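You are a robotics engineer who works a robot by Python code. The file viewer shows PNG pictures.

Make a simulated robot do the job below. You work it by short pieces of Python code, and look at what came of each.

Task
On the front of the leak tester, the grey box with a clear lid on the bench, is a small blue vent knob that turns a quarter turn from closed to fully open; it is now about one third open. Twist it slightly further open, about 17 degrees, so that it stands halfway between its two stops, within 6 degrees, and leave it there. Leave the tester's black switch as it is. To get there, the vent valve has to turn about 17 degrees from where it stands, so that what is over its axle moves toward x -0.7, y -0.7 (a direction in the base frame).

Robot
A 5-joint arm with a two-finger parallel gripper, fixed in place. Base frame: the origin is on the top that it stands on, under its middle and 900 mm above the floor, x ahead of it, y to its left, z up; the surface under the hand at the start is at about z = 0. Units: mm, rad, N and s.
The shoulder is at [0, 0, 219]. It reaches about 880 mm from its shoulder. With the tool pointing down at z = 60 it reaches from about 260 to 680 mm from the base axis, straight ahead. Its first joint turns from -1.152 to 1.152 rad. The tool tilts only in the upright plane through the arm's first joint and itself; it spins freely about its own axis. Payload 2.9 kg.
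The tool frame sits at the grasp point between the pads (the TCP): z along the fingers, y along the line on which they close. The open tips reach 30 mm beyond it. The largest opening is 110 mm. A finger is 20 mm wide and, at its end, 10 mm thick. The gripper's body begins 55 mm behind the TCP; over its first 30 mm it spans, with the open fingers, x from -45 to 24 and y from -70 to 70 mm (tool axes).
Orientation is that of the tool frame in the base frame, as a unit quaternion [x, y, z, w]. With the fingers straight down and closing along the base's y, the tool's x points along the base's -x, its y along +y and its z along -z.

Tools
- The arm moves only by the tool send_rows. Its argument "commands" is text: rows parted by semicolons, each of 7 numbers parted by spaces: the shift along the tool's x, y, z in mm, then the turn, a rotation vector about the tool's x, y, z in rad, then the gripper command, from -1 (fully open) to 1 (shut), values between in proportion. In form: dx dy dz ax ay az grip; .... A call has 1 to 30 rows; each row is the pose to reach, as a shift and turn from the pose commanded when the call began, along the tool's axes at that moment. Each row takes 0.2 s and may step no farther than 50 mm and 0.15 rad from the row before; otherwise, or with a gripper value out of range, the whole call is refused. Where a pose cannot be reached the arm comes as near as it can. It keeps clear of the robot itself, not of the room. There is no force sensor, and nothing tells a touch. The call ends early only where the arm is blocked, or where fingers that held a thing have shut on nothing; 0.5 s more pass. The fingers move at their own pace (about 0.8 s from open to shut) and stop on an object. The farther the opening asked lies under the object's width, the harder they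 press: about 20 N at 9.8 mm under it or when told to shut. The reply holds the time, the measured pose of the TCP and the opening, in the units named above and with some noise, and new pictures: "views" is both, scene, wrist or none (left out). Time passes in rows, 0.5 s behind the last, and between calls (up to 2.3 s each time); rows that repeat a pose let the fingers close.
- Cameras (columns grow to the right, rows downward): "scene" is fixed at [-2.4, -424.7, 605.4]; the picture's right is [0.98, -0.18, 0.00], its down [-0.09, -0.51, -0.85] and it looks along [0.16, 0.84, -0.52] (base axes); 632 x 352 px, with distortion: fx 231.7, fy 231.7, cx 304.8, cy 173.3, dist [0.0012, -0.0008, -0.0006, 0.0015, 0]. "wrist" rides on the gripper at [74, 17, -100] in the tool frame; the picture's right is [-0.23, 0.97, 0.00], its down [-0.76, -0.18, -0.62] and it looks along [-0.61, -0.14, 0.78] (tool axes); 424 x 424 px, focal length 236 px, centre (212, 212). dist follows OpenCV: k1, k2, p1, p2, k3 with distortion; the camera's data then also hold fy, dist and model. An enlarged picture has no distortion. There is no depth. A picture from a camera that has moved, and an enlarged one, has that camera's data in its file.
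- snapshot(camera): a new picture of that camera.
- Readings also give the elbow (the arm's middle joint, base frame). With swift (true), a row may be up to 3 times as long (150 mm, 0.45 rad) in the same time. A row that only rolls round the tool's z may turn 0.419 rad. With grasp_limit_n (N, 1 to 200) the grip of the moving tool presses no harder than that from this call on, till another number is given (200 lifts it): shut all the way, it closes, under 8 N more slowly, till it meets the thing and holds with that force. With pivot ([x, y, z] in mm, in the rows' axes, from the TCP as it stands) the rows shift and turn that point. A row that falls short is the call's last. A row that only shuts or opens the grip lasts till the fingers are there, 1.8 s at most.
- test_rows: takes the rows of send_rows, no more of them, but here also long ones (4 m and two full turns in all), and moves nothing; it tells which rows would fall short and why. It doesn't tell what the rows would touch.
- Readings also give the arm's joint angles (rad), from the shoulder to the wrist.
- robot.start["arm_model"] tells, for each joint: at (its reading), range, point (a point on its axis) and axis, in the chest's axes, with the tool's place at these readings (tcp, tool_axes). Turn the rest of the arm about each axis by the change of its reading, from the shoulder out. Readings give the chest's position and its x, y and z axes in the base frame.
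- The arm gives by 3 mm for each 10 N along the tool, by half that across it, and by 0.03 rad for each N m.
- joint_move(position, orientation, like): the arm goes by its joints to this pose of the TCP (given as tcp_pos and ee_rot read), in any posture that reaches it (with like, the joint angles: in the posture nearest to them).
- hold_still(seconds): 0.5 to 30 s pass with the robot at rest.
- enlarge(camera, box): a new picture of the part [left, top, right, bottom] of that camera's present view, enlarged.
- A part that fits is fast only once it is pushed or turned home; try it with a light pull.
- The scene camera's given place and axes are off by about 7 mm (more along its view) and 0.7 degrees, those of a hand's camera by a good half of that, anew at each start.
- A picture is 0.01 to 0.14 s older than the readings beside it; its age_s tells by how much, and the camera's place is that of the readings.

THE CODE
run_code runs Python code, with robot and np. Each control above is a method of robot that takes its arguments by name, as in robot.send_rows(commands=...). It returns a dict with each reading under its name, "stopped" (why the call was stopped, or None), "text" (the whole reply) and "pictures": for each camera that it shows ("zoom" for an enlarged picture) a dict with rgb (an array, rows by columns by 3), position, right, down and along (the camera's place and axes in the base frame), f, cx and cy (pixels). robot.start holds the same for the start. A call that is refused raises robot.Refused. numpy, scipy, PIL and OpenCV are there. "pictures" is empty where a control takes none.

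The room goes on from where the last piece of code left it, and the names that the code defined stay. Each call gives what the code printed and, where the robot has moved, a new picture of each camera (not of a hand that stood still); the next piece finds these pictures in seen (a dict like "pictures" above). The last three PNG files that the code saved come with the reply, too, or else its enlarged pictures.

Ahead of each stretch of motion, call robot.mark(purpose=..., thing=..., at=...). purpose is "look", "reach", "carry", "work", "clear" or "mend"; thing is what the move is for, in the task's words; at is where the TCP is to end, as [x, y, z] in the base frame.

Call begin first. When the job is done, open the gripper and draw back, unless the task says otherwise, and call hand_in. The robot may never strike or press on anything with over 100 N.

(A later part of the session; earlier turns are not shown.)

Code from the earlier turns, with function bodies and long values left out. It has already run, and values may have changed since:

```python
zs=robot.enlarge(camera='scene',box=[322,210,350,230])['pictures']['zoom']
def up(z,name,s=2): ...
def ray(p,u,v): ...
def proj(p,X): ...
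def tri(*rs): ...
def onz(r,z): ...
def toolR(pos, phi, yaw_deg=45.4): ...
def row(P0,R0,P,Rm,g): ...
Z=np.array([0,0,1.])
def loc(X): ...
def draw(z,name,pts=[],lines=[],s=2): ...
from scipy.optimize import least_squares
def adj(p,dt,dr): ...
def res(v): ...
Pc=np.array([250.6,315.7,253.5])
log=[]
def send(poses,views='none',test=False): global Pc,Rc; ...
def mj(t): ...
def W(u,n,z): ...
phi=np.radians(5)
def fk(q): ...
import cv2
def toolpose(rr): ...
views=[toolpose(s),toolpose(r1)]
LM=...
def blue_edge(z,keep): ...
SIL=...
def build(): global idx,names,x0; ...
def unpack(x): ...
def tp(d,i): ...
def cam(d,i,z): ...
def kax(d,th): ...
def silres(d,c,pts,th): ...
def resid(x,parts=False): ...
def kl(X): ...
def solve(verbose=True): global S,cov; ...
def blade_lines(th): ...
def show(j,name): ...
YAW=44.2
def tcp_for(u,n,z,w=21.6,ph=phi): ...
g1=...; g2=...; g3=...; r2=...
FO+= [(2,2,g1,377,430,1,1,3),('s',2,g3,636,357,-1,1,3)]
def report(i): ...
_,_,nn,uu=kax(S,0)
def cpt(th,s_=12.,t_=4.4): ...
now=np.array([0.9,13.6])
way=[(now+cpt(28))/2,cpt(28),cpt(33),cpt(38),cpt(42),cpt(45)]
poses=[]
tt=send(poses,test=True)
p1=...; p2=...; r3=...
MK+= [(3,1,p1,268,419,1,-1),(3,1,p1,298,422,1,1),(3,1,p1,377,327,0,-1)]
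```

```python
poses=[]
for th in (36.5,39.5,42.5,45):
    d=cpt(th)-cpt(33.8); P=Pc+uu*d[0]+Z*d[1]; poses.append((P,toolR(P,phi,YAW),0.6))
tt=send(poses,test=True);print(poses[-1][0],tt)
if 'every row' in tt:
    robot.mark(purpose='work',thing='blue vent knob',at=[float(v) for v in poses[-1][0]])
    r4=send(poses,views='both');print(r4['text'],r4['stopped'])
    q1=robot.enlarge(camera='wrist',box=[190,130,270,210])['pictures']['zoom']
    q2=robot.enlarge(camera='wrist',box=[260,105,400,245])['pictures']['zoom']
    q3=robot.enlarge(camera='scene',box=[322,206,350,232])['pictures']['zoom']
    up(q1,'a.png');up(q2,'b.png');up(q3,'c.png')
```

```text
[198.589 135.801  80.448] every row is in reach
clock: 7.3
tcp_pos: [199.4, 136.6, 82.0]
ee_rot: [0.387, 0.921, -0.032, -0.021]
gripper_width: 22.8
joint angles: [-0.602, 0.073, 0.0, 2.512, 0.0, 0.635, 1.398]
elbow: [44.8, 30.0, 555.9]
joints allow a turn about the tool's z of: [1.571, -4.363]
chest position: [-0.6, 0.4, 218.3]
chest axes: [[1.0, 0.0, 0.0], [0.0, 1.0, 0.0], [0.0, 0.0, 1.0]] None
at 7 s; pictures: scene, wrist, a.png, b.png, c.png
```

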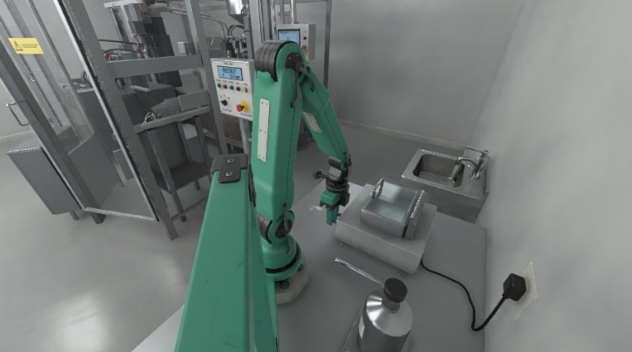

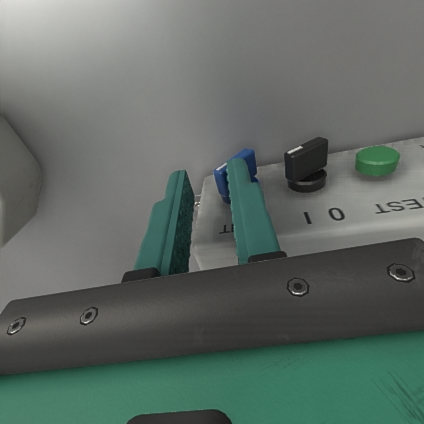

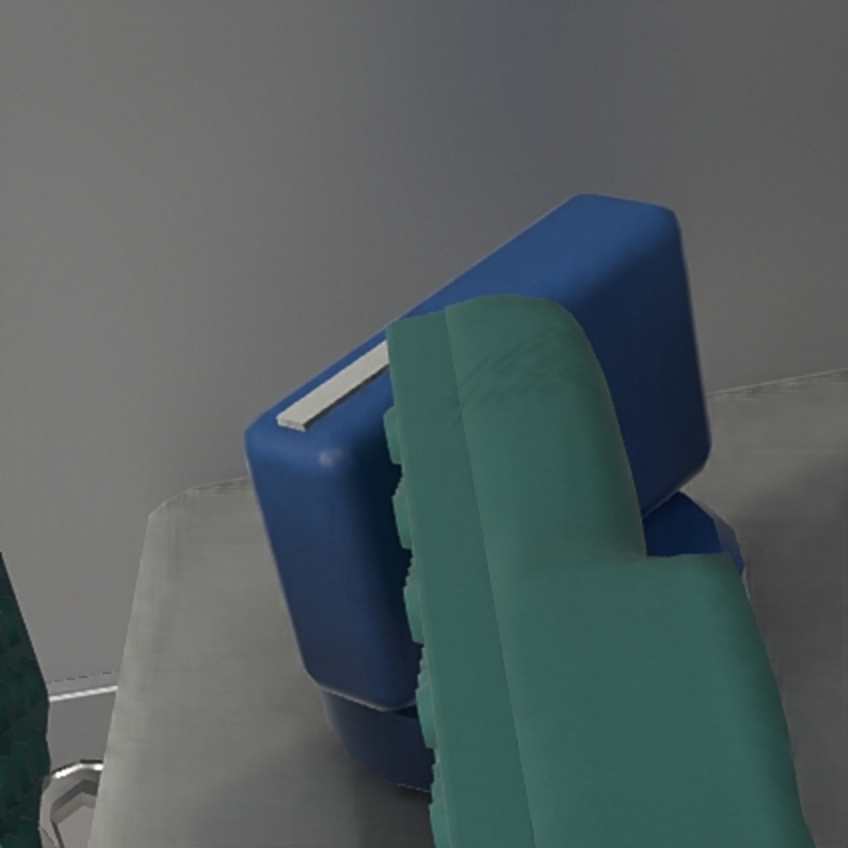

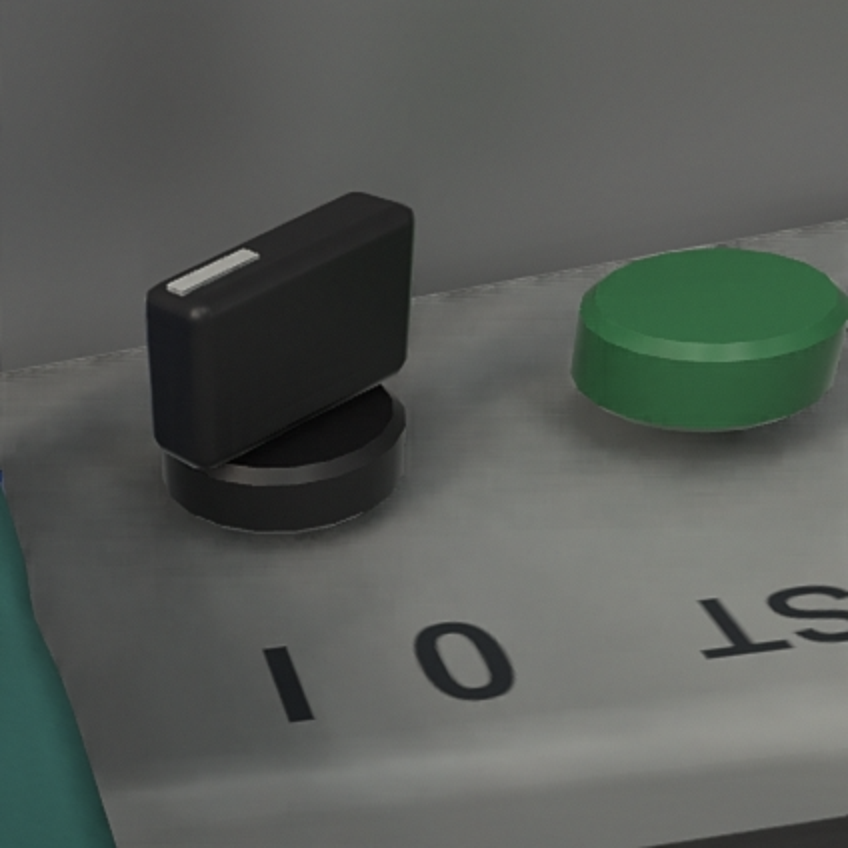

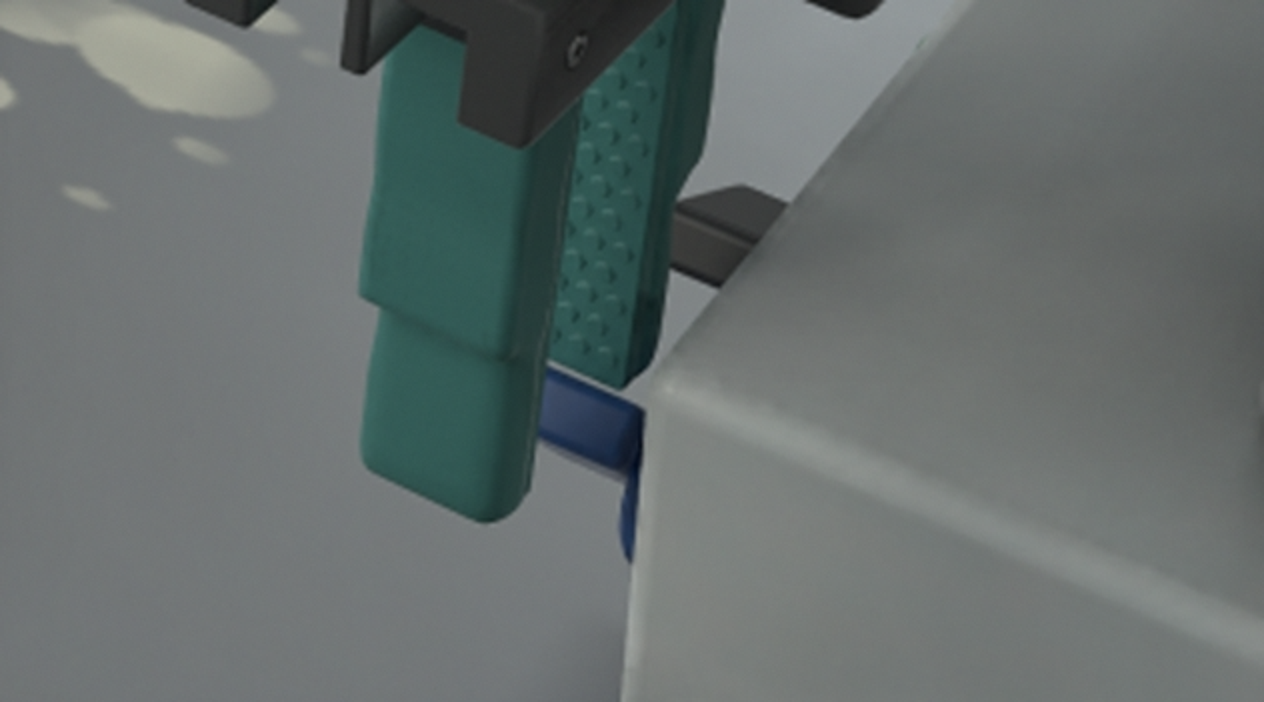

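```python
views.append(toolpose(r4))
LM['I'].append((4,q2,288,684,1.5));LM['O'].append((4,q2,465,661,1.5))
LM['k1'].append((4,q2,167,283,1.5));LM['k2'].append((4,q2,181,291,1.5));LM['k3'].append((4,q2,245,248,1.5));LM['k4'].append((4,q2,259,255,1.5))
MK+= [(4,2,q1,278,416,1,-1),(4,2,q1,305,422,1,1)]
SIL.append((4,2,q1,blue_edge(q1,lambda u,v:v<285 or (u<290 and 425<v<600) or (u>640 and v<400))))
S['th']=np.r_[S['th'],42]
solve(False);report(4);show(5,'a.png')
```

```text
K [206.261 149.48   39.823] +- [0.292 0.303 0.654]
yaw [44.875] +- [0.284]
dim [16.05   4.349 18.366  1.872] +- [0.107 0.086 0.483 0.244]
th [27.869 33.759 41.438] +- [0.335 0.406 0.973]
4 {'prior': 0.82, 'views': 0.44, 'lm': 0.57, 'fing': 0.28, 'mk': 0.59, 'sil': 0.61, 'plane': 0.13}
tcp fit [199.787 137.136  82.35 ] cmd [198.589 135.801  80.448] fk [199.781 137.174  82.296]
far pad tip [-4.104  6.164 12.17 ]
far pad tip [ -4.272 -13.833  11.894]
at 7 s; pictures: a.png
```

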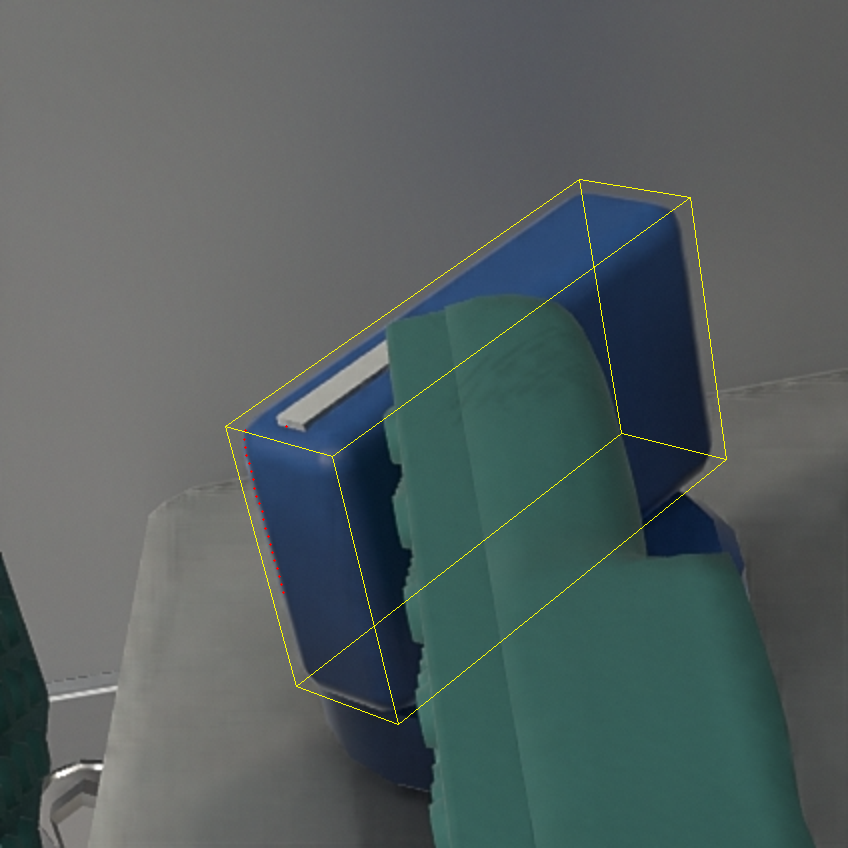

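```python
def blue_part(z,u0,u1,keep):
    q=dict(z); a=z['rgb'].copy(); a[:,:u0//2]=120; a[:,u1//2:]=120; q['rgb']=a; return blue_edge(q,keep)
def both(z): return np.vstack([blue_part(z,0,420,lambda u,v:u<300 and 440<v<600),blue_part(z,440,848,lambda u,v:(v<285 and u>460) or(u>660 and v<400))])
SIL[5]=(4,2,q1,both(q1)); solve(False)
th=S['th'][2]
if 39<th<43:
    poses=[]
    for f in (.4,.8,1):
        d=(cpt(45)-cpt(th))*1.25*f; P=Pc+uu*d[0]+Z*d[1]; poses.append((P,toolR(P,phi,YAW),0.6))
    tt=send(poses,test=True);print(d,tt)
    if 'every row' in tt:
        robot.mark(purpose='work',thing='blue vent knob',at=[float(v) for v in poses[-1][0]])
        r5=send(poses,views='both');print(r5['text'],r5['stopped'])
        t1=robot.enlarge(camera='wrist',box=[190,130,270,210])['pictures']['zoom']
        t2=robot.enlarge(camera='wrist',box=[260,105,400,245])['pictures']['zoom']
        def track(za,zb,u,v,h=30,m=40):
            A=cv2.resize(za['rgb'].astype(np.float32).mean(2),None,fx=2,fy=2,interpolation=cv2.INTER_CUBIC);B=cv2.resize(zb['rgb'].astype(np.float32).mean(2),None,fx=2,fy=2,interpolation=cv2.INTER_CUBIC)
            ui,vi=int(u),int(v);c=cv2.matchTemplate(B[vi-h-m:vi+h+m,ui-h-m:ui+h+m],A[vi-h:vi+h,ui-h:ui+h],cv2.TM_CCOEFF_NORMED);l=cv2.minMaxLoc(c)[3]
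            return u+l[0]-m,v+l[1]-m
        views.append(toolpose(r5))
        for k in('I','O','k1','k2','k3','k4'):
            o=LM[k][-1]; LM[k].append((5,t2,*track(q2,t2,o[2],o[3],55 if k in 'IO' else 22),1.5))
        SIL.append((5,3,t1,both(t1))); solve(False);report(5);show(6,'a.png');up(t2,'b.png')
```

```text
K [206.252 149.486  39.828] +- [0.289 0.302 0.653]
yaw [44.838] +- [0.273]
dim [16.057  4.363 18.391  1.905] +- [0.107 0.082 0.484 0.24 ]
th [27.868 33.767 41.091] +- [0.328 0.399 0.48 ]
4 {'prior': 0.82, 'views': 0.44, 'lm': 0.57, 'fing': 0.28, 'mk': 0.59, 'sil': 0.53, 'plane': 0.13}
[-1.004 -0.424] every row is in reach
clock: 7.9
tcp_pos: [197.9, 136.6, 82.5]
ee_rot: [0.387, 0.921, -0.033, -0.021]
gripper_width: 22.6
joint angles: [-0.604, 0.072, 0.0, 2.515, 0.0, 0.634, 1.4]
elbow: [44.8, 30.0, 555.9]
joints allow a turn about the tool's z of: [1.571, -4.363]
chest position: [-0.6, 0.4, 218.3]
chest axes: [[1.0, 0.0, 0.0], [0.0, 1.0, 0.0], [0.0, 0.0, 1.0]] None
K [206.209 149.482  39.822] +- [0.264 0.282 0.648]
yaw [44.83] +- [0.258]
dim [16.059  4.378 18.401  1.927] +- [0.102 0.077 0.48  0.227]
th [27.85  33.749 41.075 47.961] +- [0.317 0.389 0.467 0.608]
4 {'prior': 0.82, 'views': 0.4, 'lm': 0.54, 'fing': 0.28, 'mk': 0.58, 'sil': 0.5, 'plane': 0.13}
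tcp fit [198.437 136.787  82.222] cmd [197.877 135.093  80.023] fk [198.614 136.957  81.958]
far pad tip [-5.42  6.81 12.03]
far pad tip [ -5.583 -13.188  11.762]
at 8 s; pictures: scene, wrist, a.png, b.png
```

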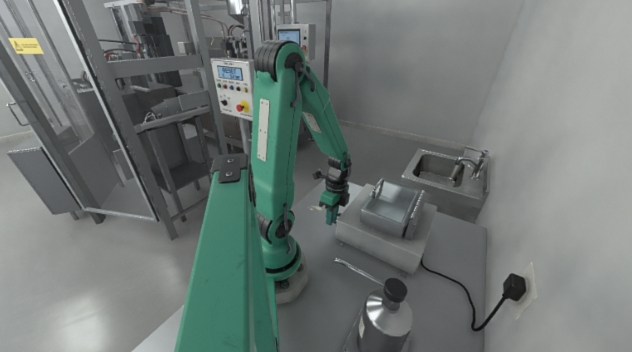

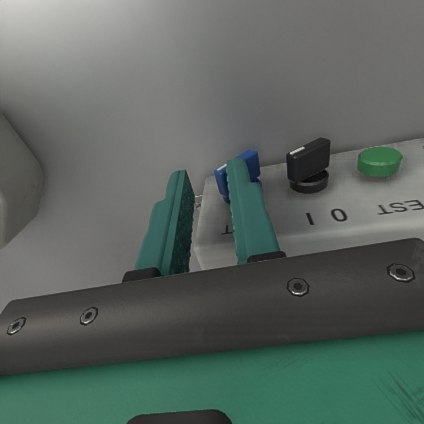

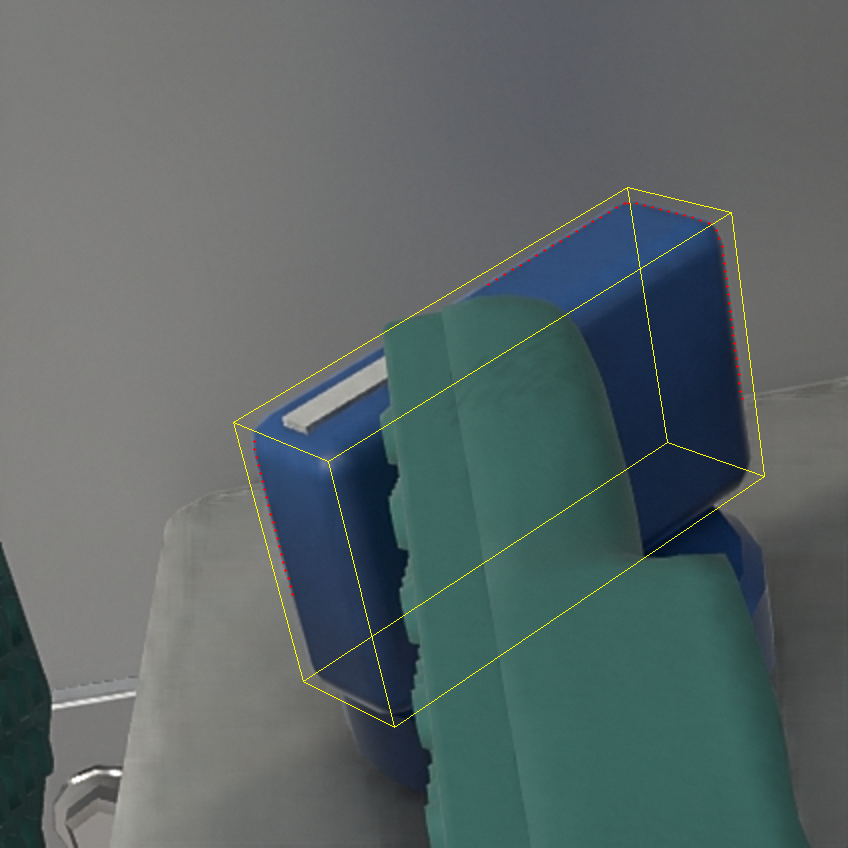

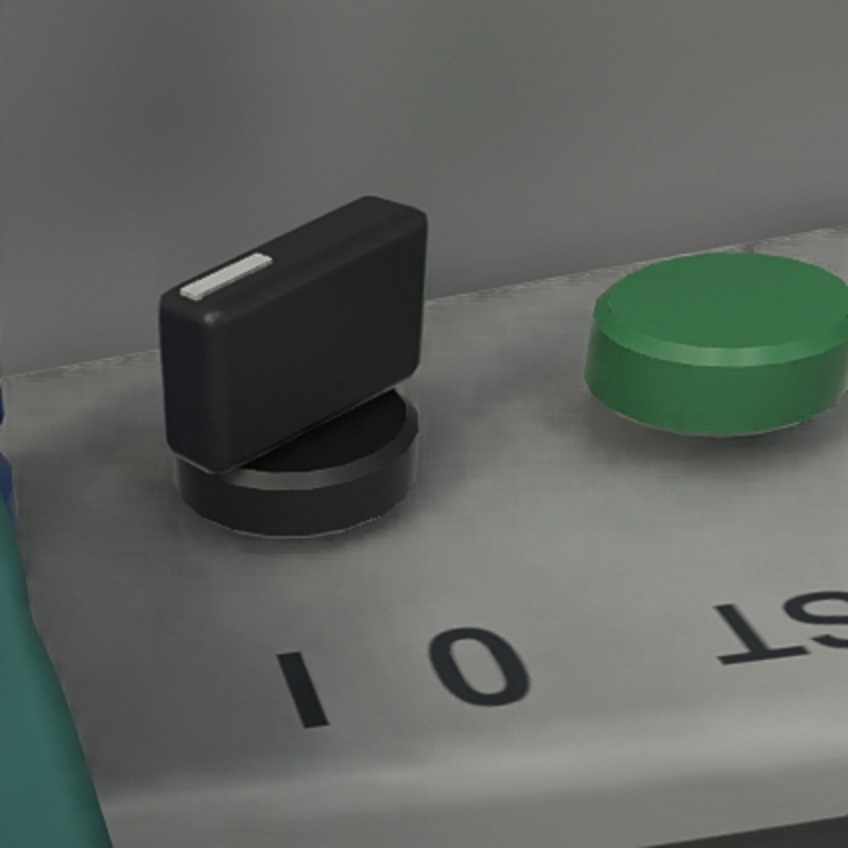

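```python
way=[(3,0,3,.6),(6,1,10,.6),(9,4,24,.6),(13,10,44,.4),(17,20,68,-.1),(21,31,90,-.6),(24,40,106,-1),(26,45,116,-1),(26.5,46,119,-1)]
poses=[]
for a_,b_,c_,g_ in way:
    P=Pc+uu*a_+nn*b_+Z*c_; poses.append((P,toolR(P,phi,YAW),g_))
robot.mark(purpose='clear',thing='blue vent knob',at=[float(v) for v in poses[-1][0]])
r6=send(poses,views='both');print(r6['text'],r6['stopped'])
w6=r6['pictures']['wrist']; c=proj(w6,S['K']-nn*8); print(c)
e1_=robot.enlarge(camera='wrist',box=[int(c[0]-30),int(c[1]-30),int(c[0]+30),int(c[1]+30)])['pictures']['zoom']
e2_=robot.enlarge(camera='wrist',box=[int(c[0]-25),int(c[1]-35),int(c[0]+75),int(c[1]+65)])['pictures']['zoom']
e3_=robot.enlarge(camera='scene',box=[322,210,350,230])['pictures']['zoom']
up(e1_,'a.png');up(e2_,'b.png');up(e3_,'c.png')
```

```text
clock: 10.1
tcp_pos: [184.0, 186.6, 199.6]
ee_rot: [0.388, 0.921, -0.04, -0.016]
gripper_width: 109.9
joint angles: [-0.792, -0.152, 0.0, 2.295, 0.0, 1.084, 1.59]
elbow: [-15.4, -15.1, 560.3]
joints allow a turn about the tool's z of: [1.396, -4.538]
chest position: [-0.6, 0.4, 218.3]
chest axes: [[1.0, 0.0, 0.0], [0.0, 1.0, 0.0], [0.0, 0.0, 1.0]] None
[224.744 155.358]
at 10 s; pictures: scene, wrist, a.png, b.png, c.png
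```

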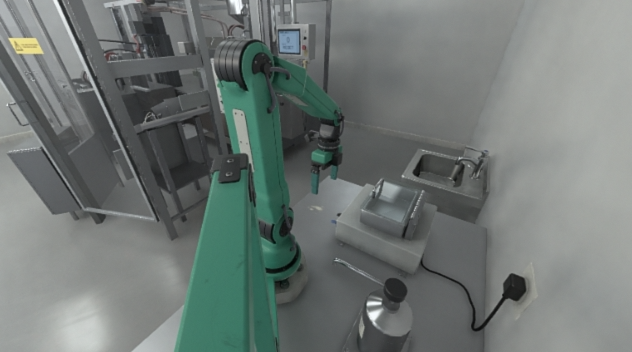

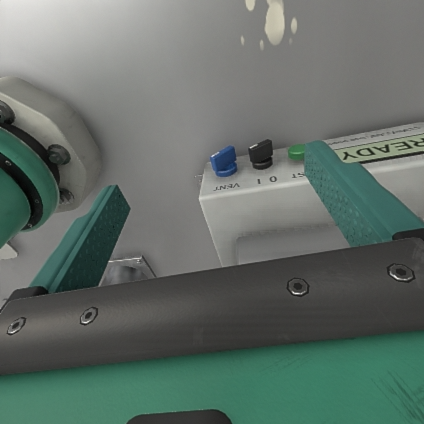

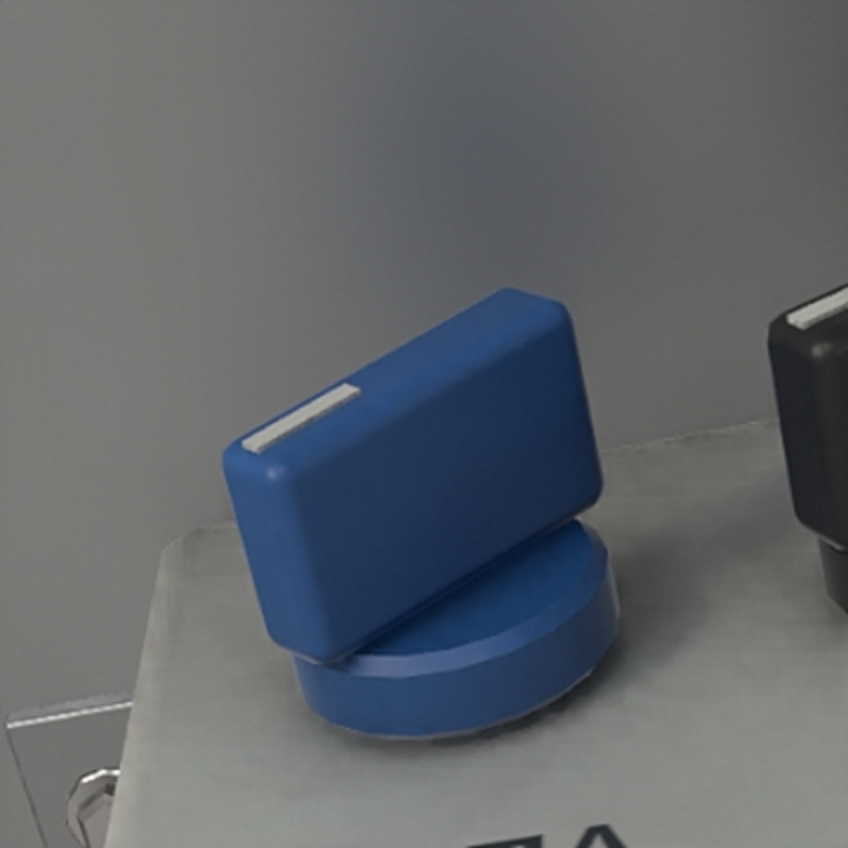

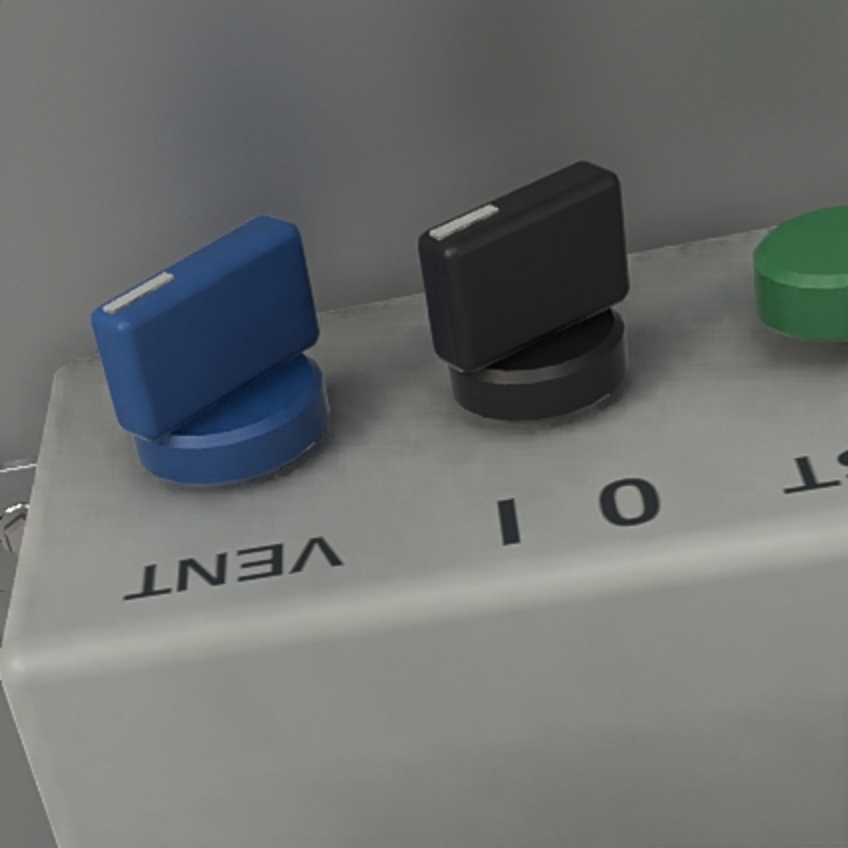

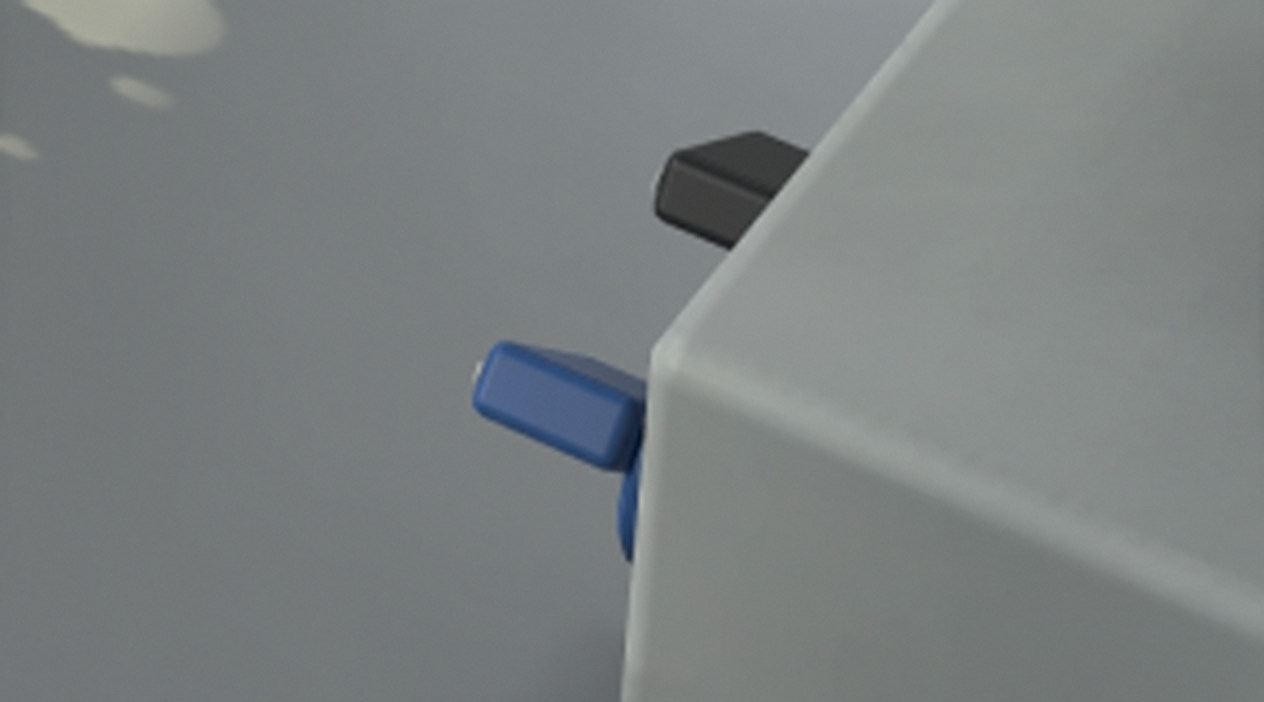

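```python
views.append(toolpose(r6))
LM['I'].append((6,e2_,509,521.5,1.5));LM['O'].append((6,e2_,629.5,502,1.5));LM['T'].append((6,e2_,123,599,3))
LM['k1'].append((6,e2_,428,231,1.5));LM['k2'].append((6,e2_,437,237,1.5));LM['k3'].append((6,e2_,489,204,1.5));LM['k4'].append((6,e2_,498,209,1.5))
MK+=[(6,4,e1_,241,440,1,-1),(6,4,e1_,258,448,1,1),(6,4,e1_,344,383,0,-1),(6,4,e1_,361,391,0,1)]
SIL.append((6,4,e1_,blue_edge(e1_,lambda u,v:v<490 or(u<270 and v<630))))
solve(False);show(7,'a.png')
def snap(z,segs):
    from scipy.ndimage import map_coordinates, gaussian_filter1d
    im=cv2.resize(z['rgb'].astype(float),None,fx=2,fy=2,interpolation=cv2.INTER_CUBIC); lum=cv2.GaussianBlur(im@[.299,.587,.114],(0,0),1.2);out=[]
    for a_,b_ in segs:
        a_=np.array(a_,float);b_=np.array(b_,float);t=(b_-a_)/np.linalg.norm(b_-a_);n=np.array([-t[1],t[0]])
        for f in np.linspace(0,1,8):
            q=a_+(b_-a_)*f+np.arange(-5,5.01,.25)[:,None]*n;g=np.abs(gaussian_filter1d(map_coordinates(lum,[q[:,1],q[:,0]],order=1),2,order=1));out.append(q[g.argmax()]+.5)
    return np.array(out)
pe=snap(e3_,[((515,342),(585,356)),((598,360),(640,378)),((485,417),(598,467))])
p0=snap(zs,[((535,305),(640,351)),((495,372),(535,457)),((548,469),(610,496))])
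for nm,z,p,t0 in(('start',zs,p0,28),('end',e3_,pe,47)):
    so=least_squares(lambda v:np.r_[silres(S,cam(S,'s',z),p+v[1:],v[0])/.15,v[1:]/2],[t0,0.1,0.1],diff_step=1e-3);print('scene',nm,so.x,np.std(so.fun))
draw(cam(S,'s',e3_),'b.png',[],blade_lines(S['th'][4]))
```

```text
K [206.241 149.384  39.792] +- [0.259 0.276 0.646]
yaw [44.863] +- [0.234]
dim [16.073  4.366 18.346  1.866] +- [0.093 0.072 0.462 0.213]
th [27.594 33.455 40.71  47.494 47.8  ] +- [0.291 0.364 0.434 0.562 0.528]
7 {'prior': 0.84, 'views': 0.44, 'lm': 0.53, 'fing': 0.28, 'mk': 0.63, 'sil': 0.9, 'plane': 0.14}
scene start [27.935 -0.574  0.352] 0.22223205438852225
scene end [48.983  0.181  0.912] 0.2798273561710333
at 10 s; pictures: a.png, b.png
```

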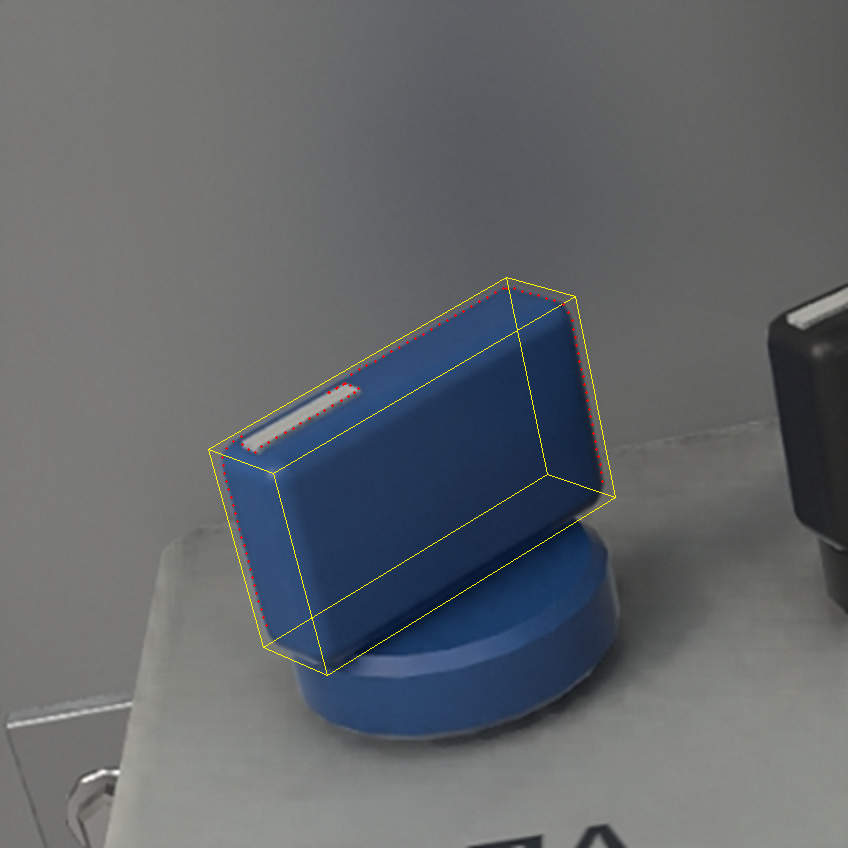

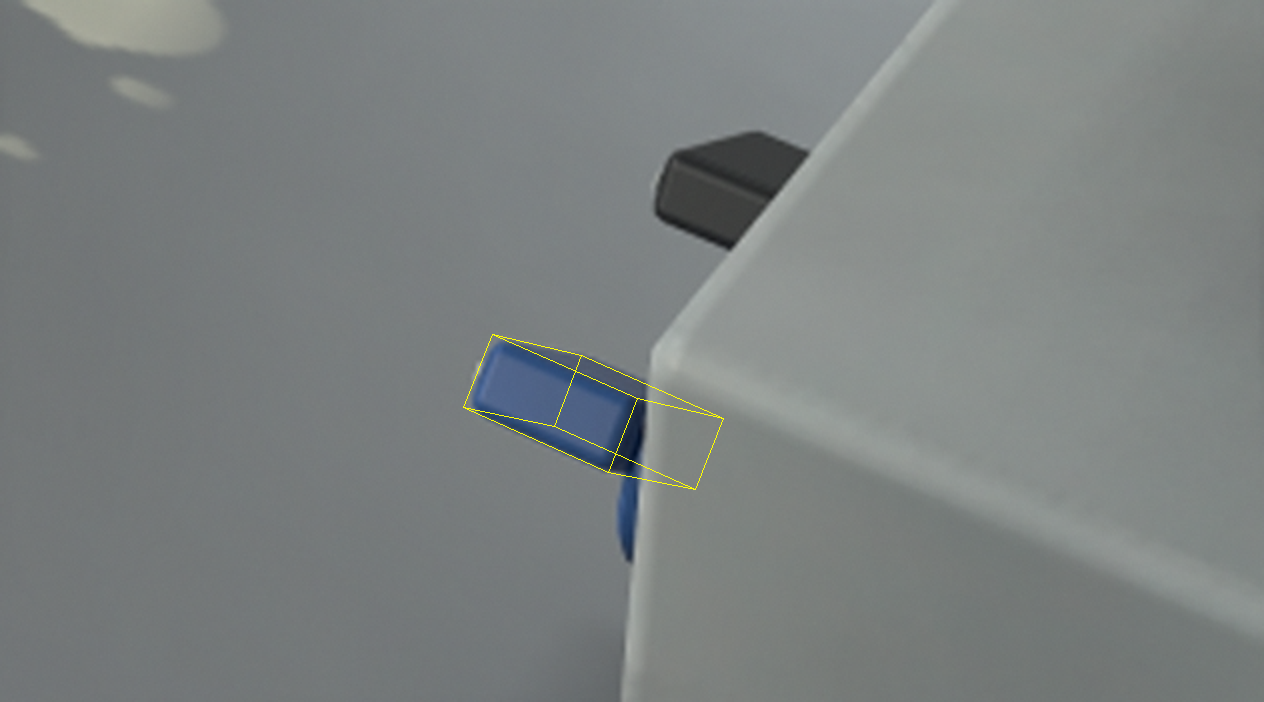

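```python
for j,(ci,ti,z,p) in enumerate(SIL):
    r=silres(S,cam(S,ci,z),p,S['th'][ti]); k=np.abs(r)<(0.8 if ci=='s' else 0.4); print(j,len(p),k.sum(),r[k].mean().round(3),r[k].std().round(3)); SIL[j]=(ci,ti,z,p[k])
solve(False)
# independent check: direction of the blade's long edge alone, in the last wrist view
c=cam(S,6,e1_); pe1=snap(e1_,[((262,424),(370,364)),((375,361),(490,297))])
_,_,n_,u_=kax(S,0); Q=[]
for u,v in pe1:
    o,d=ray(c,u/2,v/2); X=o+d*((S['K']-n_*0.3-o)@n_)/(d@n_); Q.append(kl(X)[[0,2]])
Q=np.array(Q)[8:]; vv=np.linalg.svd(Q-Q.mean(0))[2][0]; print('edge angle',np.degrees(np.arctan(abs(vv[0]/vv[1]))))
cs=cam(S,'s',zs)
for nm,p,t0 in(('start',p0,28),('end',pe,47)):
    so=least_squares(lambda v:np.r_[(silres(S,cs,p+v[1:3],v[0])-v[3])/.15,v[1:3]/2],[t0,0.1,0.1,.1],diff_step=1e-3);print('scene',nm,so.x,np.std(so.fun))
```

```text
0 127 127 -0.007 0.061
1 88 88 0.012 0.031
2 21 21 -0.021 0.034
3 72 72 0.009 0.038
4 106 90 0.028 0.04
5 69 69 -0.008 0.024
6 71 71 -0.003 0.024
7 100 83 0.02 0.095
K [206.226 149.433  39.789] +- [0.259 0.276 0.646]
yaw [44.823] +- [0.233]
dim [16.054  4.388 18.399  1.928] +- [0.092 0.072 0.464 0.211]
th [27.774 33.743 40.995 47.889 48.333] +- [0.291 0.367 0.437 0.569 0.535]
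4 {'prior': 0.82, 'views': 0.42, 'lm': 0.52, 'fing': 0.28, 'mk': 0.58, 'sil': 0.21, 'plane': 0.13}
edge angle 48.56542036244913
scene start [27.907 -0.473  0.079 -0.008] 0.22104595320348963
scene end [48.909 -0.348  0.658  0.008] 0.2724129683144477
at 10 s; pictures: none, as the robot has not moved
```

Request:
hand_in()

```text
Handed in.
```

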